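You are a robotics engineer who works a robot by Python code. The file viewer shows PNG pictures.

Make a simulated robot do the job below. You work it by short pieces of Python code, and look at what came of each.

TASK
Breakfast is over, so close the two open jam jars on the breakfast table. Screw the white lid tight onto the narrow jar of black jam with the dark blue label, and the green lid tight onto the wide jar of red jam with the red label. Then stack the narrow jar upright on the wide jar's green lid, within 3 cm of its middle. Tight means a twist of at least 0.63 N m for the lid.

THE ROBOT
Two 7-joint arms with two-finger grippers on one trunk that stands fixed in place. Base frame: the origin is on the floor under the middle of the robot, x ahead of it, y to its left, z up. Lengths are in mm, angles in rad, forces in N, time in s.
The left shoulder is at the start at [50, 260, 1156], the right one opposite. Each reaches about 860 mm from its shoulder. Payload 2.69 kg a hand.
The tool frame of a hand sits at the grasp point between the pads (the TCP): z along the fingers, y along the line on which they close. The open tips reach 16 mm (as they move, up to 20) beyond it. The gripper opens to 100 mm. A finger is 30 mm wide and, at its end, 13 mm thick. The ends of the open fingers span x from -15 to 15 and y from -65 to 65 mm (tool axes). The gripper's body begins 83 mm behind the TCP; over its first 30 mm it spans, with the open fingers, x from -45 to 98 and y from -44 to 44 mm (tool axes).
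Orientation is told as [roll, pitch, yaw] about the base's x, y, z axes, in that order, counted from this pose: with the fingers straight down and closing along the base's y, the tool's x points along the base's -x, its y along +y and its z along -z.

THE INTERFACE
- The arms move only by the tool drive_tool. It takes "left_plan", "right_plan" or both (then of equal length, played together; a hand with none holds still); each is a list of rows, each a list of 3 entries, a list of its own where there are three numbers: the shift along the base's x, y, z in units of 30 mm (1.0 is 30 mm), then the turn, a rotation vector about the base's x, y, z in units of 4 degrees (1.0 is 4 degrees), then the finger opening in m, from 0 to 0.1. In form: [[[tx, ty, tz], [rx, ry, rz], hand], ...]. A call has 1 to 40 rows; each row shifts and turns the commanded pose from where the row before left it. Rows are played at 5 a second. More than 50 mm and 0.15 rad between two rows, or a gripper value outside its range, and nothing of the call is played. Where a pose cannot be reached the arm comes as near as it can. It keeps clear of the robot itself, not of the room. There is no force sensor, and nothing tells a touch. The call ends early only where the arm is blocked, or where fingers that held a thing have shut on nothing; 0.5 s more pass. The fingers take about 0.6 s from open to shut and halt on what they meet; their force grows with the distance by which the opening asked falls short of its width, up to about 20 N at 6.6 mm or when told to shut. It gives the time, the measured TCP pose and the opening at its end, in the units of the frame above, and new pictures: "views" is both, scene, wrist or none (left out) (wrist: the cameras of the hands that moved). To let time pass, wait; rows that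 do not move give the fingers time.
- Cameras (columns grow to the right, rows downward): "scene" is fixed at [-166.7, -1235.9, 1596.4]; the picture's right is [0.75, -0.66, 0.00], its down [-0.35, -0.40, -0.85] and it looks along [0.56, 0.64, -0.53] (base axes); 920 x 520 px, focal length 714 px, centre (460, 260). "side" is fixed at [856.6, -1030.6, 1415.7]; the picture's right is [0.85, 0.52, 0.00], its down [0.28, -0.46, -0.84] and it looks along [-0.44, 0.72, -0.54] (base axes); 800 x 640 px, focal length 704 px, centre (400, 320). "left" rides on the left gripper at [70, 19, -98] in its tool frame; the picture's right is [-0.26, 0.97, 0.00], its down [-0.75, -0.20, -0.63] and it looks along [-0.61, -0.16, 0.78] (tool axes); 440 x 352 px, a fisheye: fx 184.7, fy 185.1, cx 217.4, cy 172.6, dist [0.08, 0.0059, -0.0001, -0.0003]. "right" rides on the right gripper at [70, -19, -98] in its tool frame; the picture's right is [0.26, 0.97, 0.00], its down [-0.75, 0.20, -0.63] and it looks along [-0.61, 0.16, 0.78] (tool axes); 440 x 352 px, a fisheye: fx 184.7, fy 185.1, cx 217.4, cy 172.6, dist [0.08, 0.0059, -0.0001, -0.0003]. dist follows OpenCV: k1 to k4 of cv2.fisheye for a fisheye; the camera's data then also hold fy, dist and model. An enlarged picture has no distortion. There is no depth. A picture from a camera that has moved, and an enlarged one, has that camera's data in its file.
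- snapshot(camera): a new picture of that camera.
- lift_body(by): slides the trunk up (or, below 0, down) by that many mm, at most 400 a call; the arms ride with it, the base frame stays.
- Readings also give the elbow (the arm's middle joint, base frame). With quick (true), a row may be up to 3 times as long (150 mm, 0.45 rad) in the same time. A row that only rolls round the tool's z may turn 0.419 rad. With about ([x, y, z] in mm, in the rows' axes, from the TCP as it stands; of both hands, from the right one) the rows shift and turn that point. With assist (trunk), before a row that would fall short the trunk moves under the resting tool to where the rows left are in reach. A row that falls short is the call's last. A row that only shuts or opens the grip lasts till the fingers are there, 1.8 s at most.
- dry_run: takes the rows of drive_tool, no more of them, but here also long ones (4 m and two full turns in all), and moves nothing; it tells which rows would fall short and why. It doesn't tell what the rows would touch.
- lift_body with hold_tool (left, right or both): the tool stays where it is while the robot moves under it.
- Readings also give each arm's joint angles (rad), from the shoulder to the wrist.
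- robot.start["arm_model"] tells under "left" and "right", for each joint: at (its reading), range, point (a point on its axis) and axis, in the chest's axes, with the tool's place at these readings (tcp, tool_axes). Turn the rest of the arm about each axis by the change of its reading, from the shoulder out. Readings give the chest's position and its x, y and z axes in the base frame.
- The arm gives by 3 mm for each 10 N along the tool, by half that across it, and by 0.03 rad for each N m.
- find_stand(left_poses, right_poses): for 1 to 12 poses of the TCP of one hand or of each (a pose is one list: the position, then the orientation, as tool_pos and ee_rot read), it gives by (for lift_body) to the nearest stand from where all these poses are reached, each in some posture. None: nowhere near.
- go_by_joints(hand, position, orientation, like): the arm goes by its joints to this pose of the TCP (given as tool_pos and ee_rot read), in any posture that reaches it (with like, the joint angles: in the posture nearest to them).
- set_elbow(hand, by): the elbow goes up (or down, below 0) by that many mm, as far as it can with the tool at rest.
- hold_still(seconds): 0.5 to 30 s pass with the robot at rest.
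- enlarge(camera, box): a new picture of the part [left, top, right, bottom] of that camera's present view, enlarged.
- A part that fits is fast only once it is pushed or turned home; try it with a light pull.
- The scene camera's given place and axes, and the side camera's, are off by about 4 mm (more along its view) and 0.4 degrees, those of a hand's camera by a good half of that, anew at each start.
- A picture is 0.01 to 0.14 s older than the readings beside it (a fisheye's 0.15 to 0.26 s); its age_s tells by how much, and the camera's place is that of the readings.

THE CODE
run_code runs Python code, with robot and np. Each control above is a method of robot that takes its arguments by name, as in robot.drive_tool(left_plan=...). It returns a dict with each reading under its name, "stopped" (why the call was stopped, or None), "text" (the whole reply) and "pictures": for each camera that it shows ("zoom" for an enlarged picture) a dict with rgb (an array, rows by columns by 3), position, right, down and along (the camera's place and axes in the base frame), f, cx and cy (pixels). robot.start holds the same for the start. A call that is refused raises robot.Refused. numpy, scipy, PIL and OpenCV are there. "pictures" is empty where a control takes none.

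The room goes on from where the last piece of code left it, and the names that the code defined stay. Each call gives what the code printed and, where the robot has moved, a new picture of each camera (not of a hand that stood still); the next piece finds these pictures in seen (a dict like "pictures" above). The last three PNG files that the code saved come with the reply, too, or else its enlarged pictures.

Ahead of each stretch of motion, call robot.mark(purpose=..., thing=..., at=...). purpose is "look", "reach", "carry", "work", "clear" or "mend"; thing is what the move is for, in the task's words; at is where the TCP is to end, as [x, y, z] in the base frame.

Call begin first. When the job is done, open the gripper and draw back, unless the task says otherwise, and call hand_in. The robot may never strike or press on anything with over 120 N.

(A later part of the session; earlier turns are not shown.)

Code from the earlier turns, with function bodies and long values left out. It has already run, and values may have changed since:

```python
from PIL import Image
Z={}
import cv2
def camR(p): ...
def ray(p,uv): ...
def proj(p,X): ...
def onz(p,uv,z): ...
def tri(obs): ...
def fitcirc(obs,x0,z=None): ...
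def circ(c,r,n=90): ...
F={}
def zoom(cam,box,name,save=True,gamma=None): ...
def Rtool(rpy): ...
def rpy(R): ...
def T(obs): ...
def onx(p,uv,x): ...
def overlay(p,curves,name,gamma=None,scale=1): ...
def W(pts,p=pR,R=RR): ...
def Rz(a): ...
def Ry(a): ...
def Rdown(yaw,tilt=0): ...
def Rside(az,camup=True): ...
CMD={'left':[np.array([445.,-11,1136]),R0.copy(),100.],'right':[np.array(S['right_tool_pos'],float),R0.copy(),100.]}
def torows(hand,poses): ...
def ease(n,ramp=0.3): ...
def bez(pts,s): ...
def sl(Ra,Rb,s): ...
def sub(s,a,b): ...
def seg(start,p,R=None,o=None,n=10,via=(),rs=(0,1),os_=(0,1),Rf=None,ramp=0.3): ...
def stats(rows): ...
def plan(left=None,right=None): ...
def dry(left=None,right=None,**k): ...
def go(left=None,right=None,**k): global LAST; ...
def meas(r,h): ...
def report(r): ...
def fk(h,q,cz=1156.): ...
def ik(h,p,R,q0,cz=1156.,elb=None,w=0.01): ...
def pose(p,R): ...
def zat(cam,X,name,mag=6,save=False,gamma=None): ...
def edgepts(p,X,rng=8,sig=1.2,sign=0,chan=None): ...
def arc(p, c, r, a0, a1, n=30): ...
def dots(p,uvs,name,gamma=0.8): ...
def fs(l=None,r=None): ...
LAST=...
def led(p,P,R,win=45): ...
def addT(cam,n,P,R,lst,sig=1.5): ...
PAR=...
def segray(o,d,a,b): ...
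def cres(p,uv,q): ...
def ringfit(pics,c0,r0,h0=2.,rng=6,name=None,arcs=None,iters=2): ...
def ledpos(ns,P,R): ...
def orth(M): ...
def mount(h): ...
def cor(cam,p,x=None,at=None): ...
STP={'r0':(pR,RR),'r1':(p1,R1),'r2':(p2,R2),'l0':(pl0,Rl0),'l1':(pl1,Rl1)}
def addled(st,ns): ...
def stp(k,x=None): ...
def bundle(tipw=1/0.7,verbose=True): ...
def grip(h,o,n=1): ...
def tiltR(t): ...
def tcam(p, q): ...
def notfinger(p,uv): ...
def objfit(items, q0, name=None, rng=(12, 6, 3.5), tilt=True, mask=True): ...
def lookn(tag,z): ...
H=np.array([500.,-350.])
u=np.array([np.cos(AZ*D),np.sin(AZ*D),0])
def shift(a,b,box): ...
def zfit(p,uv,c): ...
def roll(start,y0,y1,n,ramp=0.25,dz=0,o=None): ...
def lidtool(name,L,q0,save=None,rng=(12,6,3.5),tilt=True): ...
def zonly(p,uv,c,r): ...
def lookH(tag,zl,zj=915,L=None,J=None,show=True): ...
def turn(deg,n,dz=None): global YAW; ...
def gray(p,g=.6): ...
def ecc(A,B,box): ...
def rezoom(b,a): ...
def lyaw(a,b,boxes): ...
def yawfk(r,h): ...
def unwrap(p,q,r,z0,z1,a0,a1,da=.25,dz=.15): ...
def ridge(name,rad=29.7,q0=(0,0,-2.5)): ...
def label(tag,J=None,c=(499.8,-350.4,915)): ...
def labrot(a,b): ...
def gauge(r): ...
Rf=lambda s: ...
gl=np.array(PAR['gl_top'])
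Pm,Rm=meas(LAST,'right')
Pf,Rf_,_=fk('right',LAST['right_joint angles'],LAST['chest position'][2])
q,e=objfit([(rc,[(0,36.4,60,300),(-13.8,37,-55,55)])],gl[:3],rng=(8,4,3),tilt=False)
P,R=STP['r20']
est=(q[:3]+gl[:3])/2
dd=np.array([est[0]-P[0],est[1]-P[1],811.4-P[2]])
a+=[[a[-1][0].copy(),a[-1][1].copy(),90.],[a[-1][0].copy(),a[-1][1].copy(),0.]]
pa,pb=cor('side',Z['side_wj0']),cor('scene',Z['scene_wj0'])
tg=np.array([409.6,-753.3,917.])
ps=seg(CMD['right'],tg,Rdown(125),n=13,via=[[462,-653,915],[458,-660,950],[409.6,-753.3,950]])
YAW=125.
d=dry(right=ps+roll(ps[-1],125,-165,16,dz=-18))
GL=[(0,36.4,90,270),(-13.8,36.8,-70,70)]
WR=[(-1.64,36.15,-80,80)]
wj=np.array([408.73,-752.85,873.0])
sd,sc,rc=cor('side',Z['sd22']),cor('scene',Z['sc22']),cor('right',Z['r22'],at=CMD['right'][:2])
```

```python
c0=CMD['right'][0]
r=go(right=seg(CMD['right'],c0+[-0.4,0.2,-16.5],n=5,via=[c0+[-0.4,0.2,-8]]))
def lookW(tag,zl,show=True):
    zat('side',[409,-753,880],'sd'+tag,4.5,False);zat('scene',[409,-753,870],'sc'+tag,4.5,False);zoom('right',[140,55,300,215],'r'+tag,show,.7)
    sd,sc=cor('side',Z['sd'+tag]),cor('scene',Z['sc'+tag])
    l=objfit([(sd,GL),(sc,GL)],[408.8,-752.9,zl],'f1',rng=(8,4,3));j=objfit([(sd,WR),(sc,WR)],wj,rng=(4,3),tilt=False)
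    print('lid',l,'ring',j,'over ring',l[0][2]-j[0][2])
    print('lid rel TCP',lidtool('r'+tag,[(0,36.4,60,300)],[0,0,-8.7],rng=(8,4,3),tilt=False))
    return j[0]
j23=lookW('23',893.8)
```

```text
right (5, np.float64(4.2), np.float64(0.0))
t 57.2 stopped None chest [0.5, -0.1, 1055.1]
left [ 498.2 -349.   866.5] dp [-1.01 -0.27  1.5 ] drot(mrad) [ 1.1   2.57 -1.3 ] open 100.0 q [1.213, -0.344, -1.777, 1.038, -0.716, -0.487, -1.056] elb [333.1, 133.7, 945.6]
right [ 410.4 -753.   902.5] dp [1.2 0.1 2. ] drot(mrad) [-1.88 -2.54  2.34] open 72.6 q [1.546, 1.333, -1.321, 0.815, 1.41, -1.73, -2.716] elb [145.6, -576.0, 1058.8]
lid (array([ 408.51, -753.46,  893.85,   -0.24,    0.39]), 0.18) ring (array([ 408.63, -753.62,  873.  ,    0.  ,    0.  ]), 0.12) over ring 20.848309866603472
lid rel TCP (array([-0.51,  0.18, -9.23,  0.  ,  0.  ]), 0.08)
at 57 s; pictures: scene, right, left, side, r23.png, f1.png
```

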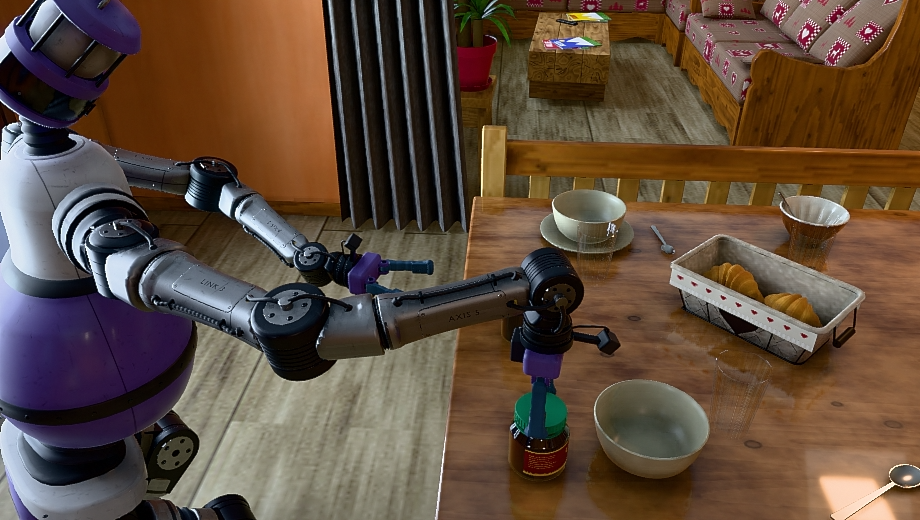

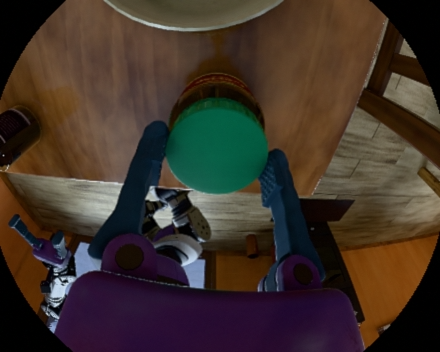

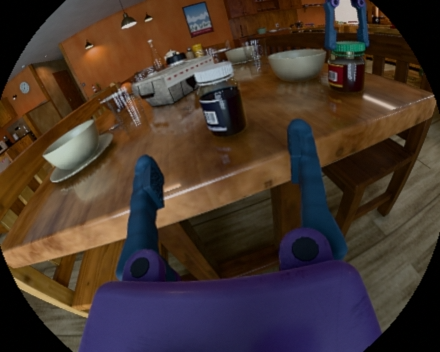

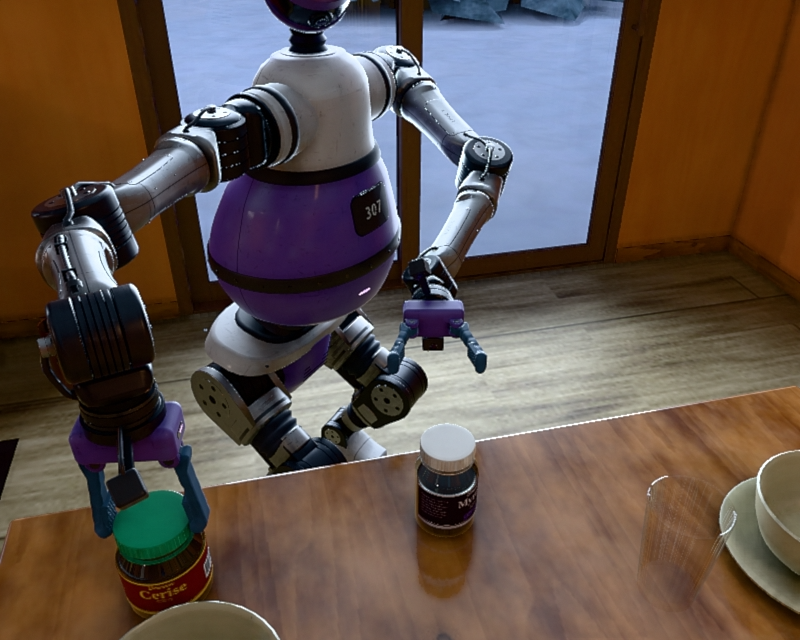

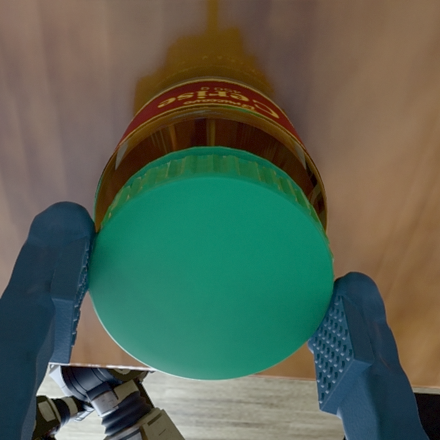

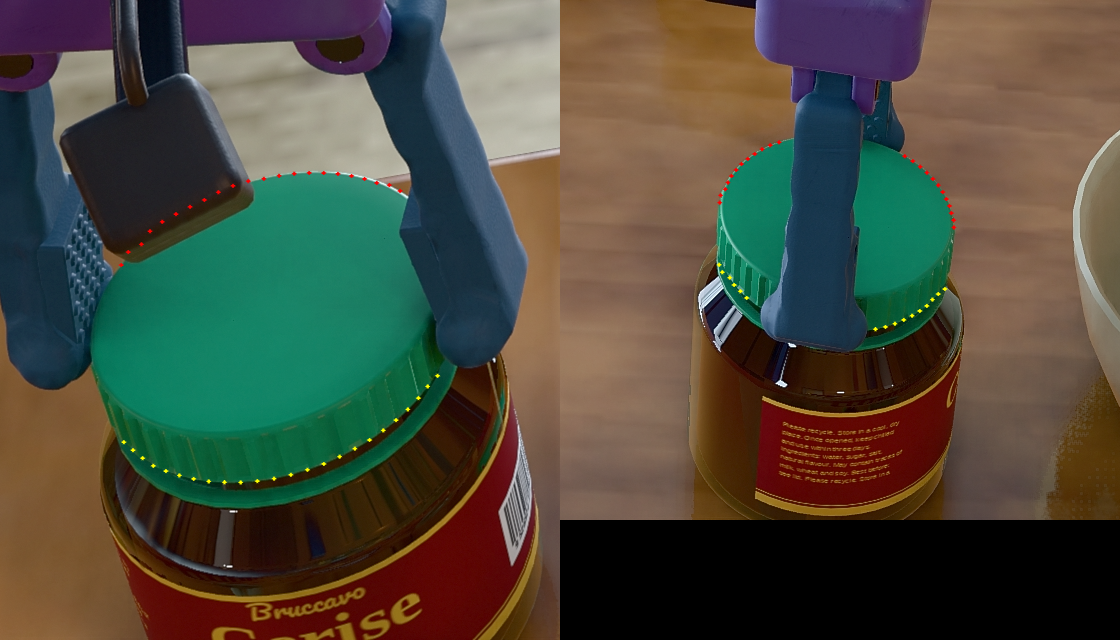

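```python
robot.mark(purpose='work',thing='green lid',at=(CMD['right'][0]+[0,0,-4]).tolist())
r=turn(50,4,dz=-1.2);gauge(r)
j24=lookW('24',893.3)
```

```text
right (4, np.float64(0.4), np.float64(0.256))
t 58.3 stopped None chest [0.3, -1.0, 1059.4]
left [ 498.2 -349.3  866.1] dp [-1.01 -0.57  1.1 ] drot(mrad) [2.27 4.23 0.7 ] open 100.0 q [1.206, -0.346, -1.777, 1.031, -0.73, -0.483, -1.047] elb [333.9, 129.2, 946.7]
right [ 407.7 -754.   901.8] dp [-1.5 -0.9  2.5] drot(mrad) [-4.57  2.26  2.  ] open 72.6 q [1.511, 1.337, -1.285, 0.824, 1.4, -1.73, -1.841] elb [144.3, -574.2, 1061.3]
yaw 75.0
give by joints: right 3.2 left -4.5
lid (array([ 406.96, -754.07,  893.41,   -0.29,    0.22]), 0.1) ring (array([ 407.67, -753.41,  872.33,    0.  ,   -0.  ]), 0.09) over ring 21.080445600962776
lid rel TCP (array([ 0.22, -0.74, -8.38,  0.  , -0.  ]), 0.16)
at 58 s; pictures: scene, right, left, side, r24.png, f1.png
```

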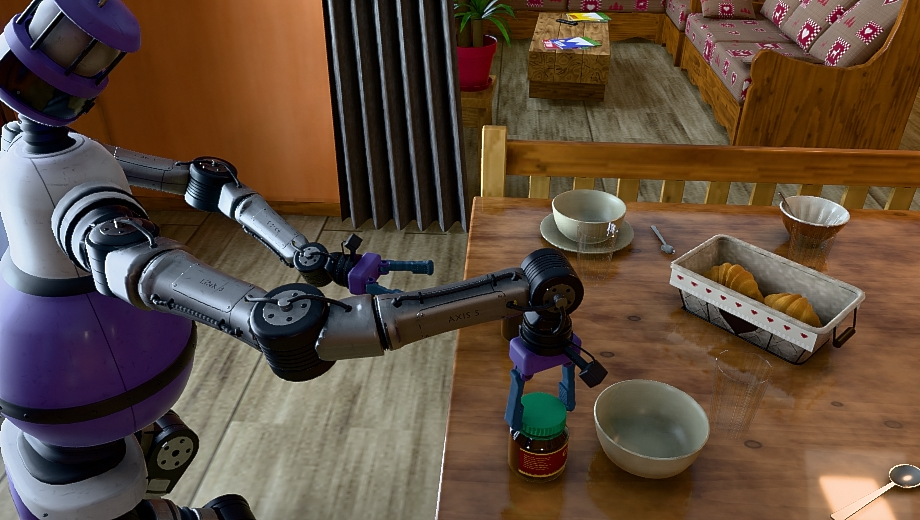

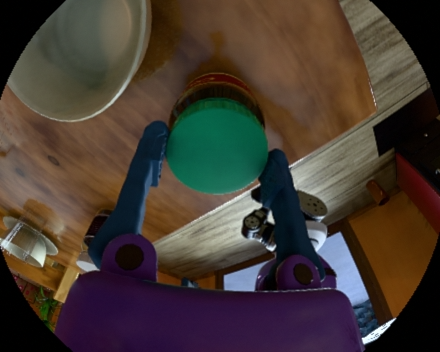

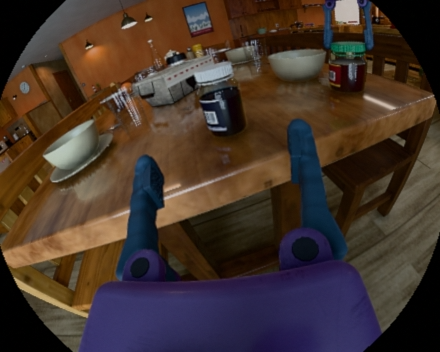

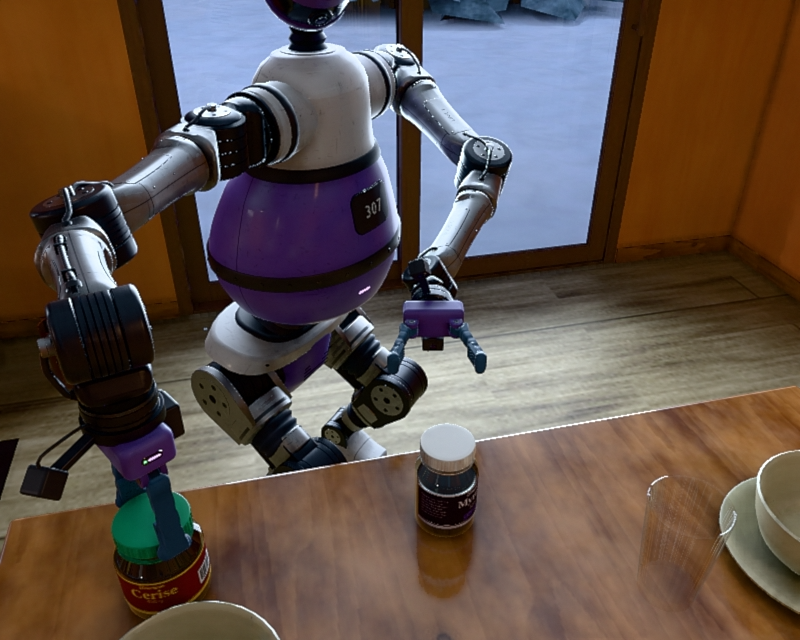

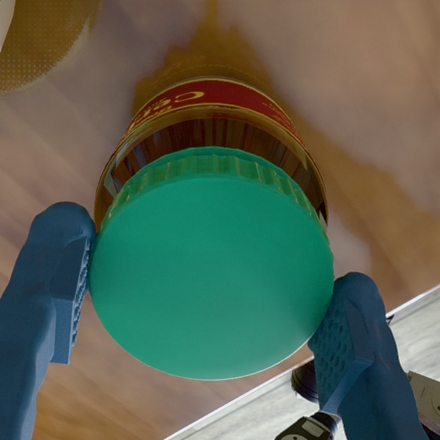

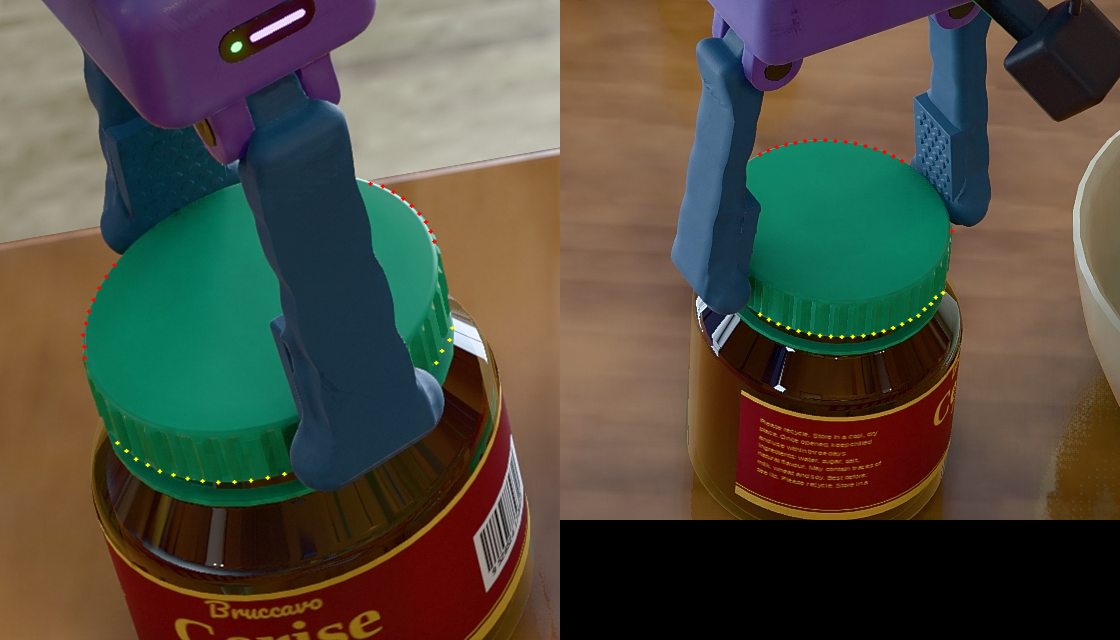

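```python
def wlabel(tag,c,cam='sc'):
    p=cor('scene' if cam=='sc' else 'side',Z[cam+tag]);return unwrap(p,np.array([c[0],c[1],c[2],0,0]),43.0,-68,-22,-215,-65)
a=roll(CMD['right'],YAW,YAW-80,6,dz=-1.0)
for i,p in enumerate(a): p[0]=p[0]+np.array([0,0,-1.6])*min(1,(i+1)/2)
r=go(right=a);YAW-=80;gauge(r)
j25=lookW('25',892.5)
Image.fromarray(np.vstack([wlabel('23',j23),wlabel('24',j24),wlabel('25',j25)])).save('lab.png')
```

```text
right (6, np.float64(1.0), np.float64(0.279))
t 60.0 stopped None chest [-1.3, 1.6, 1058.3]
left [ 498.1 -348.8  866.6] dp [-1.11 -0.07  1.6 ] drot(mrad) [ 1.33  3.56 -0.3 ] open 100.0 q [1.211, -0.344, -1.778, 1.035, -0.723, -0.485, -1.051] elb [331.4, 131.3, 945.1]
right [ 406.8 -755.3  899.8] dp [-2.4 -2.2  3.1] drot(mrad) [-2.34 -3.81 -1.74] open 72.6 q [1.527, 1.342, -1.309, 0.826, 1.414, -1.723, -0.442] elb [142.9, -575.6, 1060.0]
give by joints: right -0.1 left -3.4
lid (array([ 406.28, -753.79,  892.52,   -0.61,   -0.01]), 0.07) ring (array([ 407.03, -753.22,  872.81,    0.  ,   -0.  ]), 0.14) over ring 19.710875701961413
lid rel TCP (array([-0.73, -0.23, -8.18, -0.  , -0.  ]), 0.03)
at 60 s; pictures: scene, right, left, side, r25.png, f1.png, lab.png
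```

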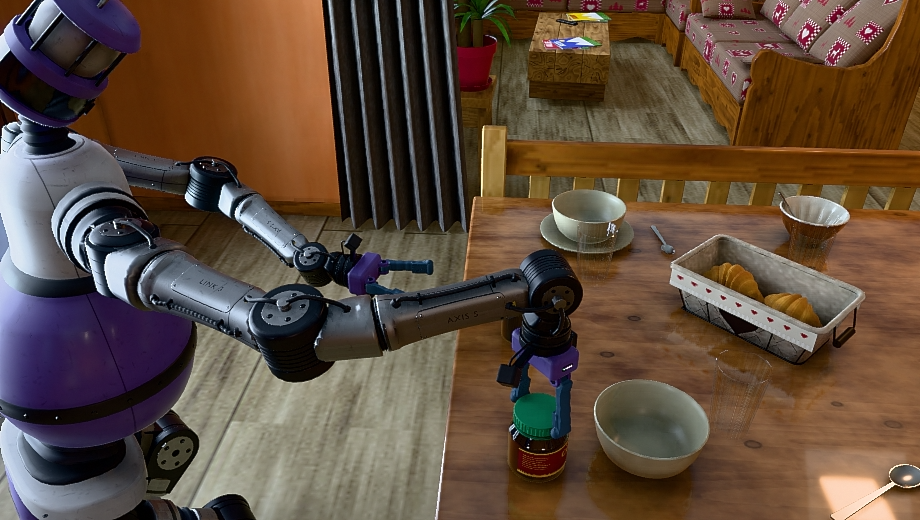

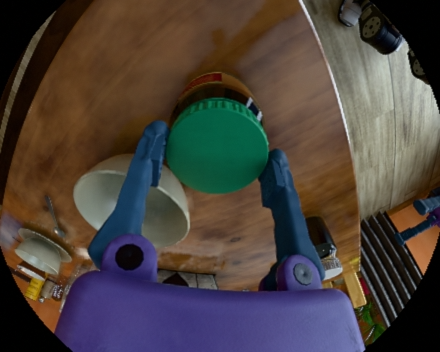

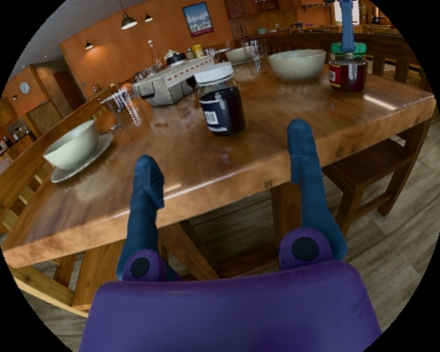

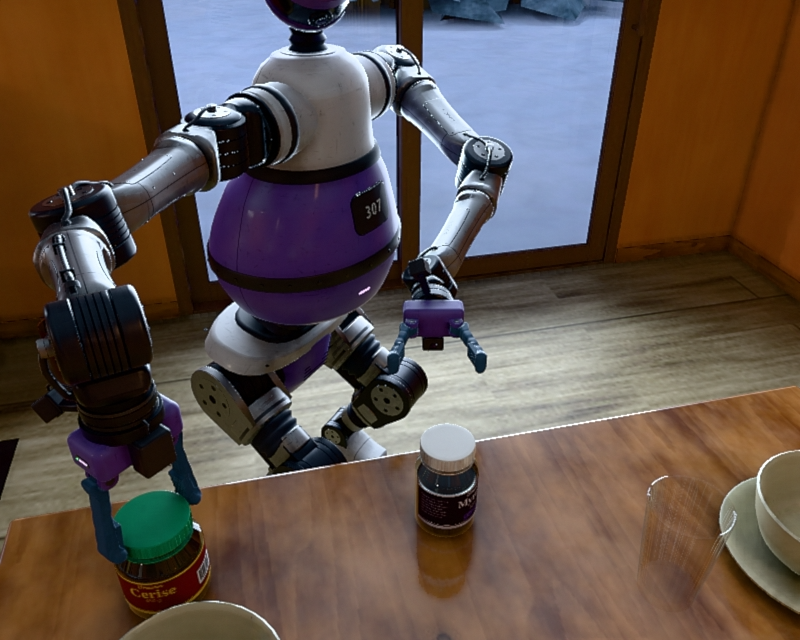

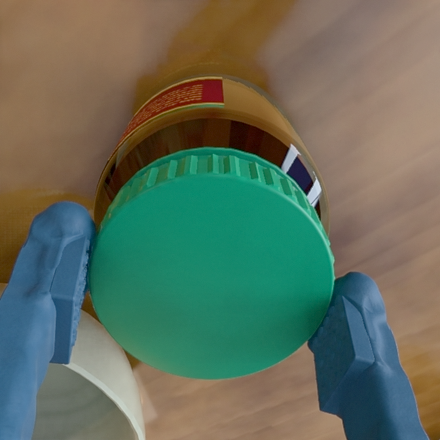

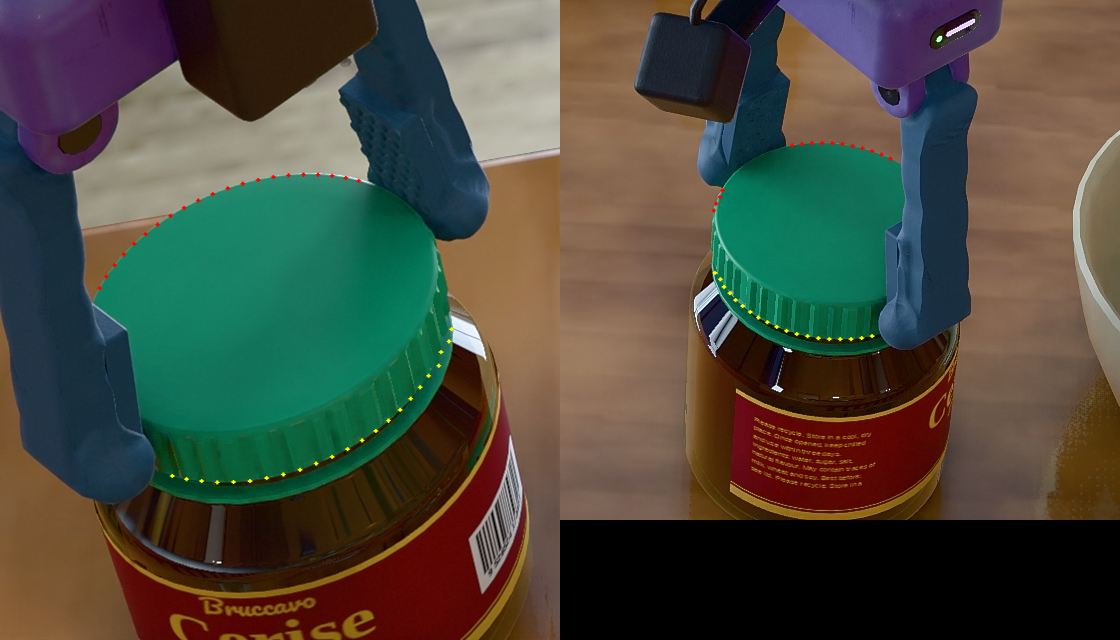

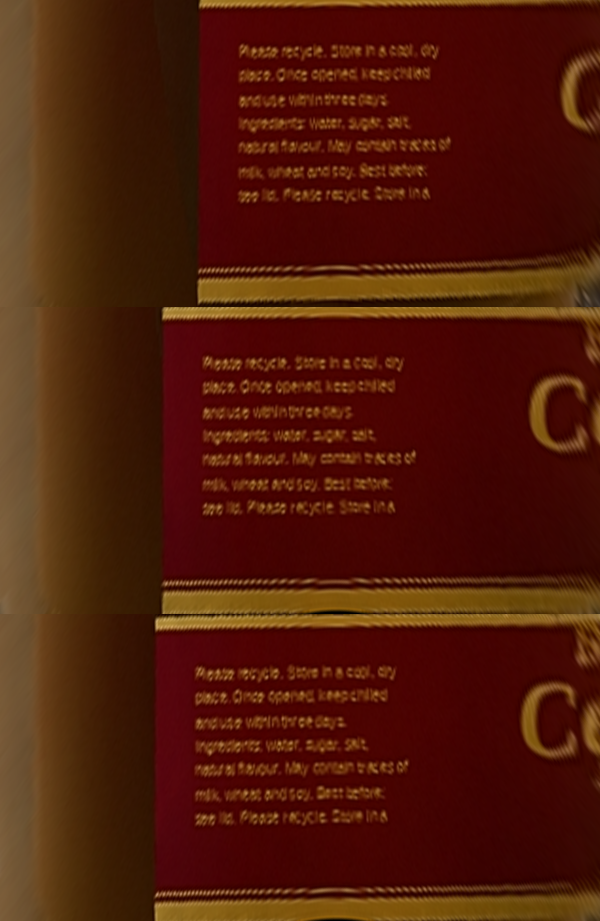

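```python
r=turn(152,9,dz=-1.7);gauge(r)
j26=lookW('26',890.8)
Image.fromarray(np.vstack([wlabel('23',j23),wlabel('25',j25),wlabel('26',j26)])).save('lab.png')
```

```text
right (9, np.float64(0.2), np.float64(0.358))
t 62.1 stopped None chest [-0.1, 0.5, 1055.4]
left [ 498.2 -348.7  866.6] dp [-1.01  0.03  1.6 ] drot(mrad) [ 0.92  3.68 -3.3 ] open 100.0 q [1.216, -0.344, -1.782, 1.037, -0.716, -0.487, -1.049] elb [335.5, 131.1, 944.0]
right [ 409.  -753.5  897.9] dp [-0.2 -0.4  2.9] drot(mrad) [ 1.17 -2.76  0.17] open 72.6 q [1.482, 1.332, -1.234, 0.815, 1.386, -1.737, 2.204] elb [144.7, -576.5, 1054.2]
yaw -157.0
give by joints: right 0.5 left -3.2
lid (array([ 407.49, -753.03,  891.16,   -0.53,    0.04]), 0.14) ring (array([ 407.57, -753.07,  872.94,   -0.  ,    0.  ]), 0.07) over ring 18.227405147997615
lid rel TCP (array([ 0.25,  0.46, -8.26,  0.  ,  0.  ]), 0.0)
at 62 s; pictures: scene, right, left, side, r26.png, f1.png, lab.png
```

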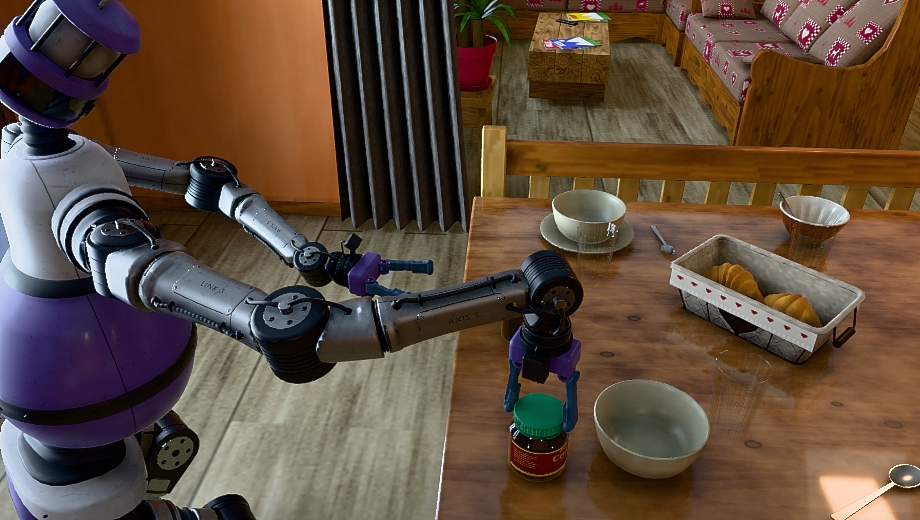

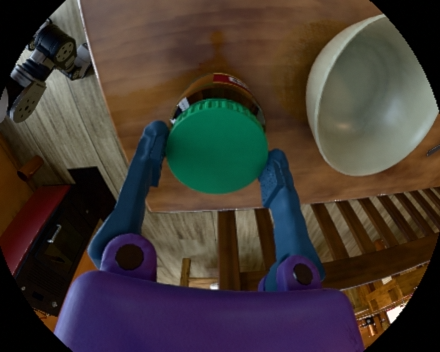

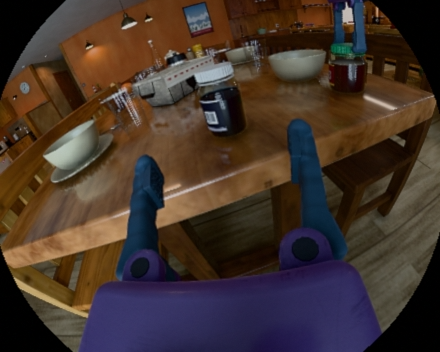

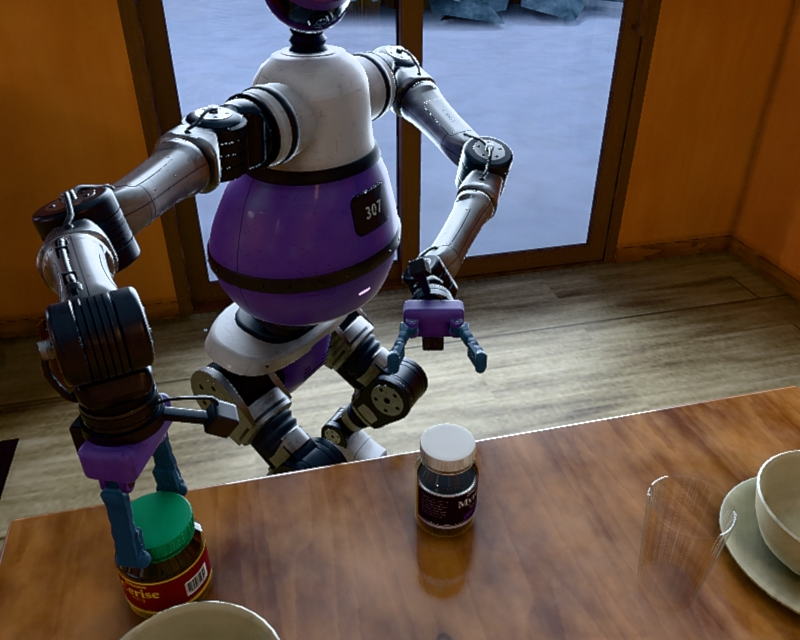

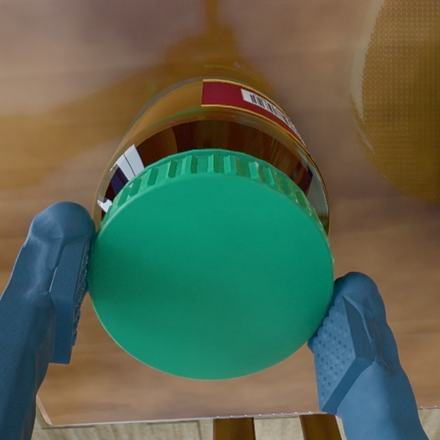

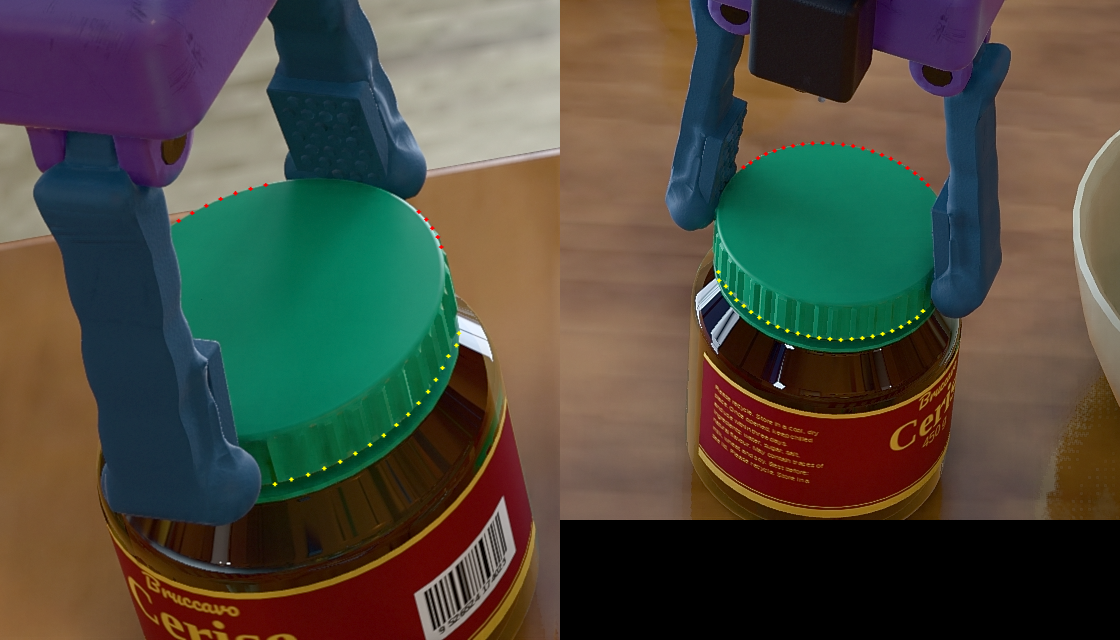

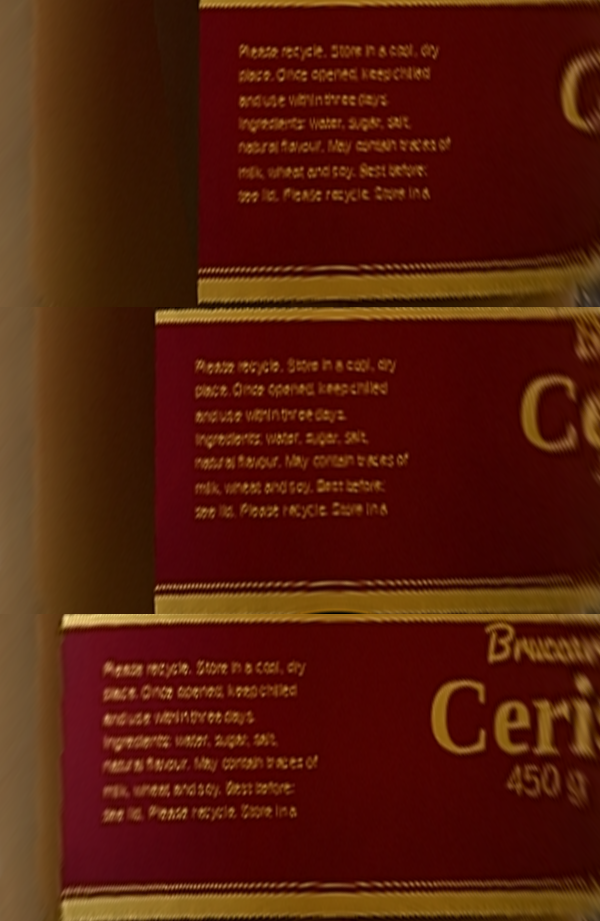

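```python
robot.mark(purpose='carry',thing='wide jar of red jam',at=[499,-349,938])
r=go(right=seg(CMD['right'],CMD['right'][0]+[-1,2,18],n=4))
zoom('right',[140,55,300,215],'r27',False)
print('lid rel TCP',lidtool('r27',[(0,36.4,60,300)],[0,0,-8.7],rng=(8,4,3),tilt=False),ecc(gray(Z['r26']),gray(Z['r27']),(205,75,290,130)),ecc(gray(Z['r26']),gray(Z['r27']),(150,145,290,190)))
Image.fromarray(np.hstack([Z['r26']['rgb'],Z['r27']['rgb']])).save('rr.png')
zat('scene',[409,-753,850],'sc27',4,True,.7)
```

```text
right (4, np.float64(5.6), np.float64(0.0))
t 63.4 stopped None chest [1.5, -0.2, 1056.0]
left [ 500.  -349.1  865. ] dp [ 0.79 -0.37  0.  ] drot(mrad) [ 4.09  5.43 -2.3 ] open 100.0 q [1.218, -0.344, -1.78, 1.037, -0.714, -0.489, -1.051] elb [335.5, 131.1, 944.0]
right [ 408.1 -752.4  909.3] dp [-0.1 -1.3 -3.7] drot(mrad) [ 0.64 -4.07 -1.84] open 72.6 q [1.51, 1.332, -1.22, 0.824, 1.36, -1.773, 2.211] elb [146.8, -576.5, 1057.9]
lid rel TCP (array([ 0.31,  0.51, -8.14,  0.  ,  0.  ]), 0.01) (array([ 0.12, -0.08]), 0.982933936189785) (array([-0.06,  0.05]), 0.9945784998162206)
at 64 s; pictures: scene, right, left, side, rr.png, sc27.png
```

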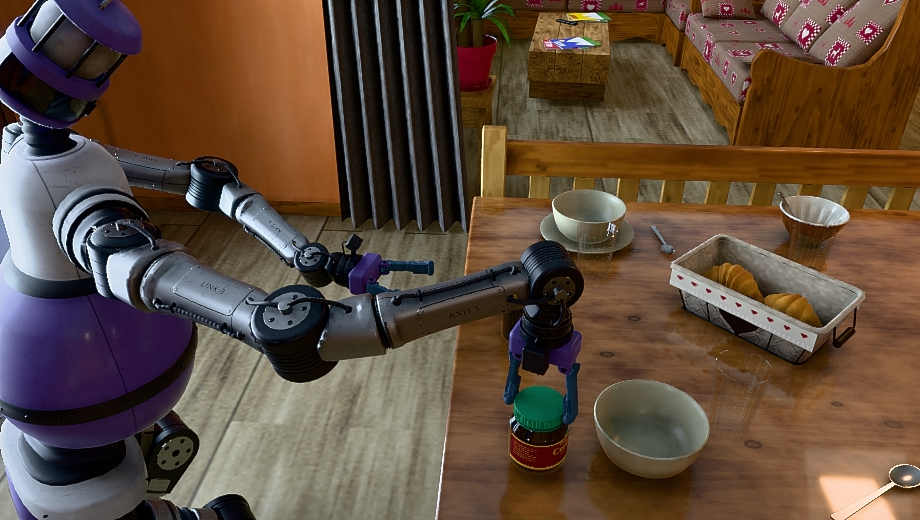

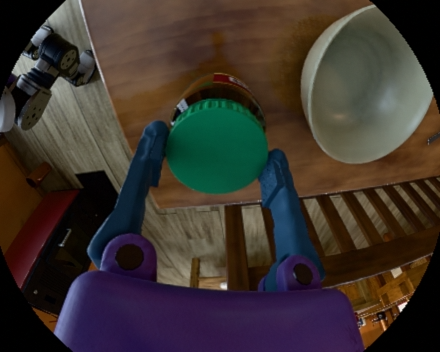

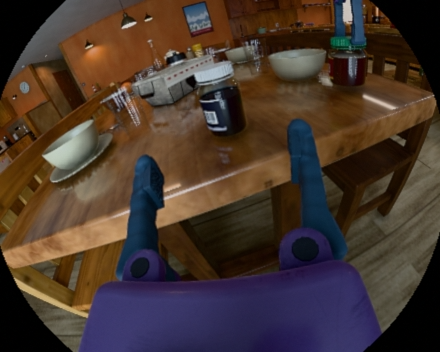

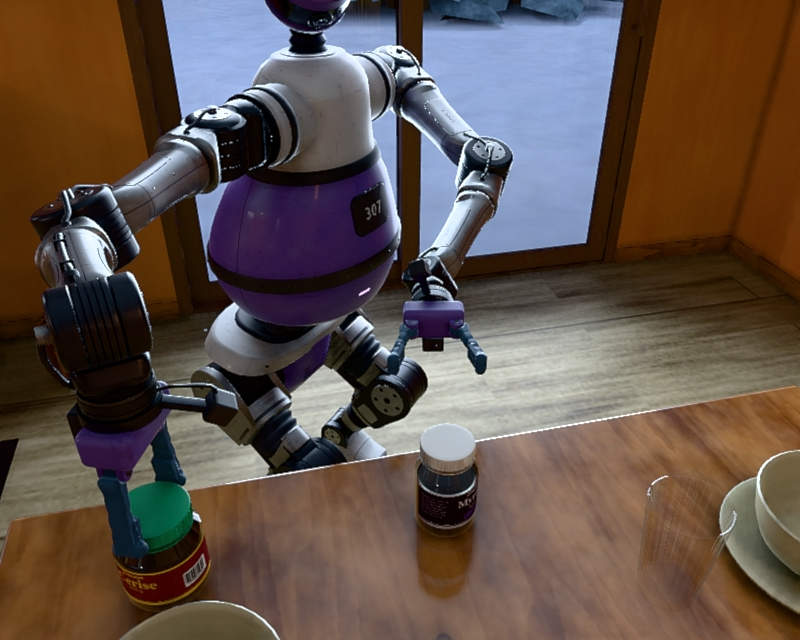

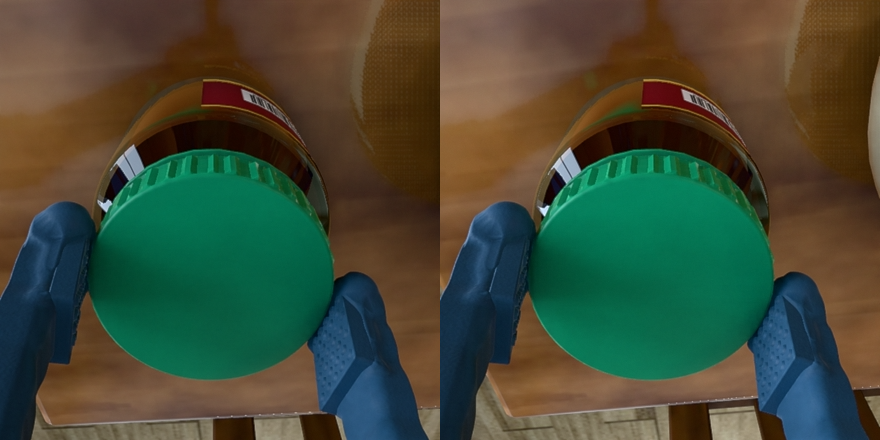

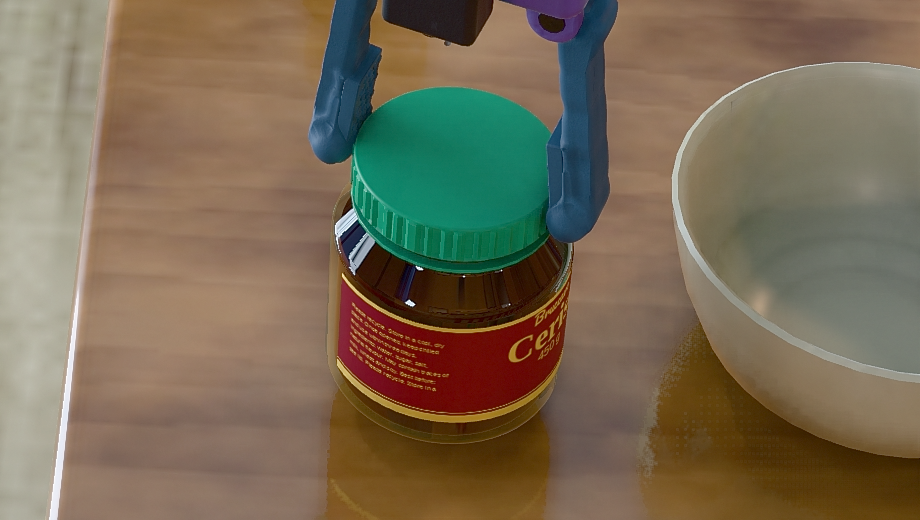

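```python
HL=np.array([499.4,-349.2]);tg=np.array([*HL,938.5])
viaW=[[420,-690,942],[500,-500,940],tg+105*u]
ps=seg(CMD['right'],tg,n=22,via=viaW,Rf=lambda s:Rdown(-157+107*s))
v=np.array([-u[1],u[0]])
fine=np.array([bez([CMD['right'][0],*viaW,tg],s) for s in np.linspace(0,1,300)])[:,:2]
print('clear: narrow jar',np.linalg.norm(fine-[606.2,-519.8],axis=1).min()-78.5,'tips',[np.linalg.norm(fine-(HL+8*u[:2]+s*57.6*v),axis=1).min()-51 for s in (1,-1)],'bowl',np.linalg.norm(fine-F['bowl1'][:2],axis=1).min()-124)
d=dry(right=ps+roll(ps[-1],-50,-120,5))
if 'every row' in d['text']:
    r=go(right=ps);YAW=-50.;gauge(r)
    zoom('right',[140,55,300,215],'r28',True,.7);print(ecc(gray(Z['r27']),gray(Z['r28']),(205,75,290,130)))
    zat('side',[*H,890],'sd28',4.5,True,0.7);zat('scene',[*H,890],'sc28',4.5,False);zoom('left',[130,20,310,200],'l28',True,.5)
```

```text
clear: narrow jar 26.106936324547092 tips [np.float64(6.738096134984339), np.float64(6.322765273665198)] bowl 41.34696213764943
right (27, np.float64(30.1), np.float64(0.293))
every row is in reach
right (22, np.float64(30.1), np.float64(0.108))
t 68.3 stopped None chest [0.2, -0.2, 1056.4]
left [ 500.  -348.9  864.8] dp [ 0.79 -0.17 -0.2 ] drot(mrad) [ 2.42  4.14 -1.3 ] open 100.0 q [1.215, -0.346, -1.78, 1.035, -0.719, -0.487, -1.047] elb [330.1, 131.1, 947.4]
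right [ 499.9 -349.2  936.6] dp [ 0.5 -0.  -1.9] drot(mrad) [-0.89 -2.05 -0.33] open 72.6 q [1.545, 0.997, -1.283, 1.674, 1.581, -1.838, 1.548] elb [243.9, -526.1, 1054.2]
give by joints: right 0.5 left -3.2
(array([0.46, 0.12]), 0.7588041746292098)
at 68 s; pictures: scene, right, left, side, r28.png, sd28.png, l28.png
```

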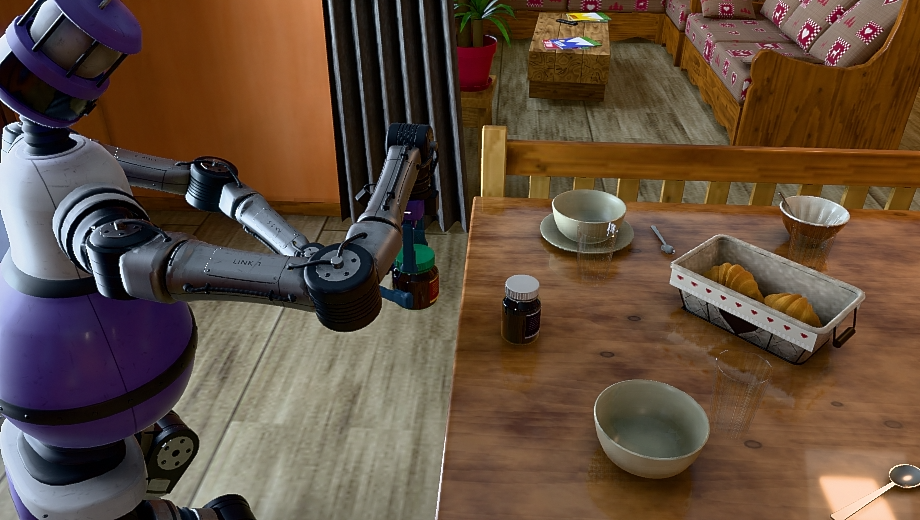

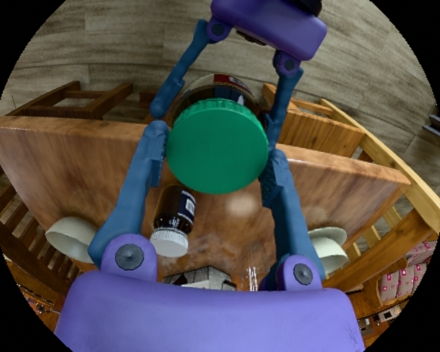

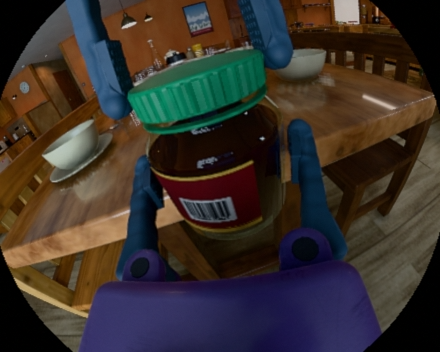

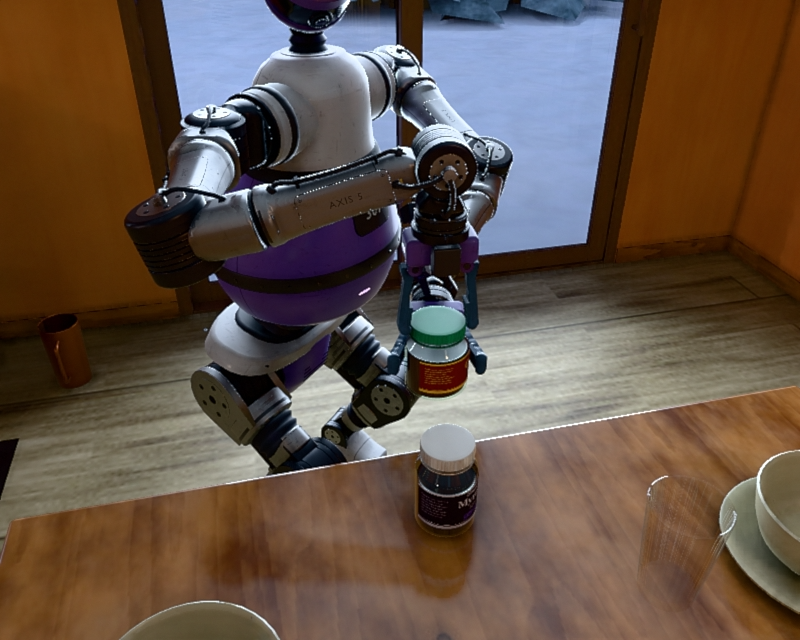

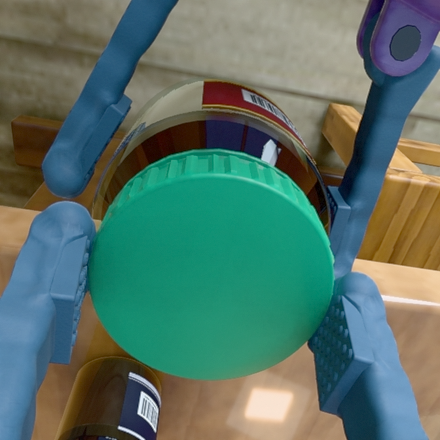

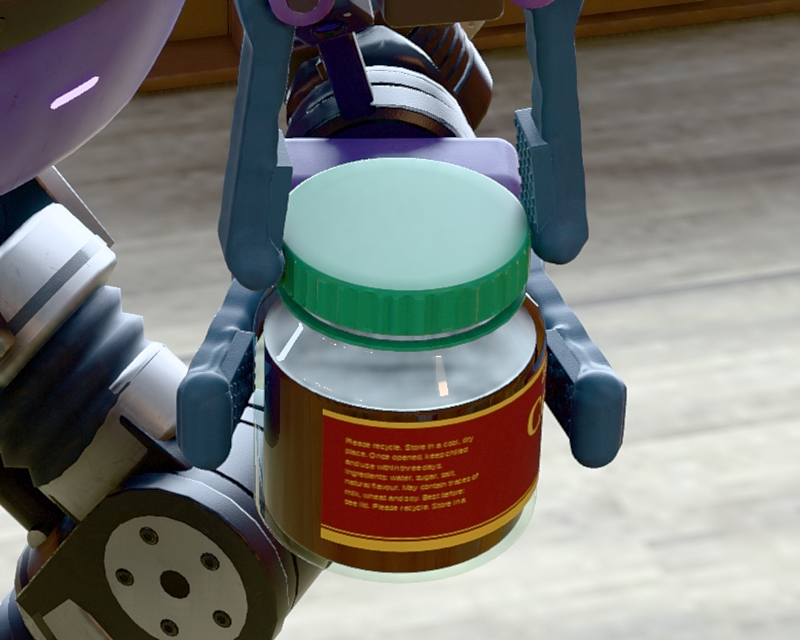

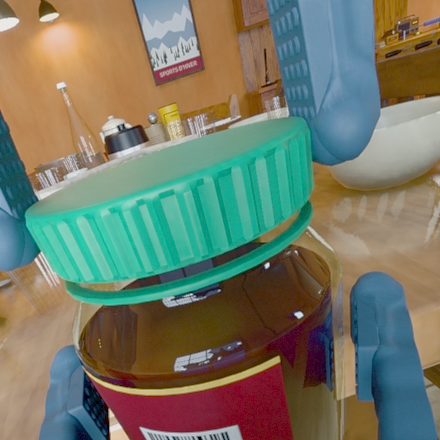

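```python
robot.mark(purpose='reach',thing='wide jar of red jam',at=CMD['left'][0].tolist())
r=go(left=grip('left',0));gauge(r)
gims=[]
def lookG(tag):
    zoom('right',[140,55,300,215],'r'+tag,False);zat('side',[*H,890],'sd'+tag,4.5,True,0.7);zat('scene',[*H,890],'sc'+tag,4.5,False);zoom('left',[130,20,310,200],'l'+tag,False)
    print('left yaw',lyaw('l28','l'+tag,[(385,5,435,55),(160,5,215,85)]))
    d,cc=ecc(gray(Z['sd28']),gray(Z['sd'+tag]),(310,410,490,540))
    m=cv2.matchTemplate(gray(Z['sd'+tag]),gray(Z['sd28'])[430:520,350:480],cv2.TM_CCOEFF_NORMED);_,vv,_,loc=cv2.minMaxLoc(m);print('label px',d,np.array(loc)-[350,430],round(vv,2),'(2.5 px per degree)')
    im,q=ridge('r'+tag,36.4,(0,0,-8.3));print('lid in hand',q[:3]);gims.append(np.pad(im,((0,4),(0,0))))
    top=np.hstack([(255*(Z['r'+tag]['rgb']/255.)**.7).astype(np.uint8),(255*(Z['l'+tag]['rgb']/255.)**.5).astype(np.uint8)])
    Image.fromarray(np.vstack([top,np.repeat(np.vstack(gims)[...,None],3,2)])).save('rl.png')
lookG('29')
if 78<r['left_opening']<90:
    robot.mark(purpose='work',thing='green lid',at=(CMD['right'][0]+[0,0,-3.4]).tolist())
    r=turn(31,5,dz=-3.4);gauge(r);lookG('30')
```

```text
left (1, np.float64(0.0), np.float64(0.0))
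t 69.6 stopped None chest [0.2, -0.2, 1056.4]
left [ 498.5 -349.1  864.7] dp [-0.71 -0.37 -0.3 ] drot(mrad) [ 3.79 -0.14 -2.3 ] open 87.2 q [1.213, -0.346, -1.782, 1.035, -0.723, -0.489, -1.049] elb [330.1, 131.1, 947.4]
right [ 499.7 -349.6  936.8] dp [ 0.3 -0.4 -1.7] drot(mrad) [ 0.15 -6.4  -1.33] open 72.6 q [1.545, 1.0, -1.279, 1.677, 1.583, -1.833, 1.548] elb [240.4, -526.0, 1054.2]
give by joints: right 0.9 left -3.1
left yaw [(1.8, 0.99), (1.6, 1.0)]
label px [ 1.14 -1.88] [ 1 -2] 0.96 (2.5 px per degree)
lid in hand [ 0.26 -0.03 -8.82]
right (5, np.float64(0.8), np.float64(0.13))
t 70.9 stopped None chest [0.1, -0.2, 1056.4]
left [ 498.2 -347.5  863.7] dp [-1.01  1.23 -1.3 ] drot(mrad) [  1.73  -0.49 -34.3 ] open 86.6 q [1.21, -0.33, -1.772, 1.042, -0.775, -0.452, -1.012] elb [334.4, 134.5, 942.7]
right [ 499.7 -350.2  935.7] dp [ 0.3 -1.   0.6] drot(mrad) [-4.73 -7.91 25.74] open 72.6 q [1.529, 0.997, -1.264, 1.676, 1.569, -1.841, 2.059] elb [246.2, -526.1, 1053.6]
yaw -81.0
give by joints: right 29.0 left -35.2
left yaw [(7.9, 0.71), (-35.8, 0.99)]
label px [0.46 2.92] [-1  3] 0.66 (2.5 px per degree)
lid in hand [ 0.27  0.02 -8.81]
at 71 s; pictures: scene, right, left, side, sd29.png, sd30.png, rl.png
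```

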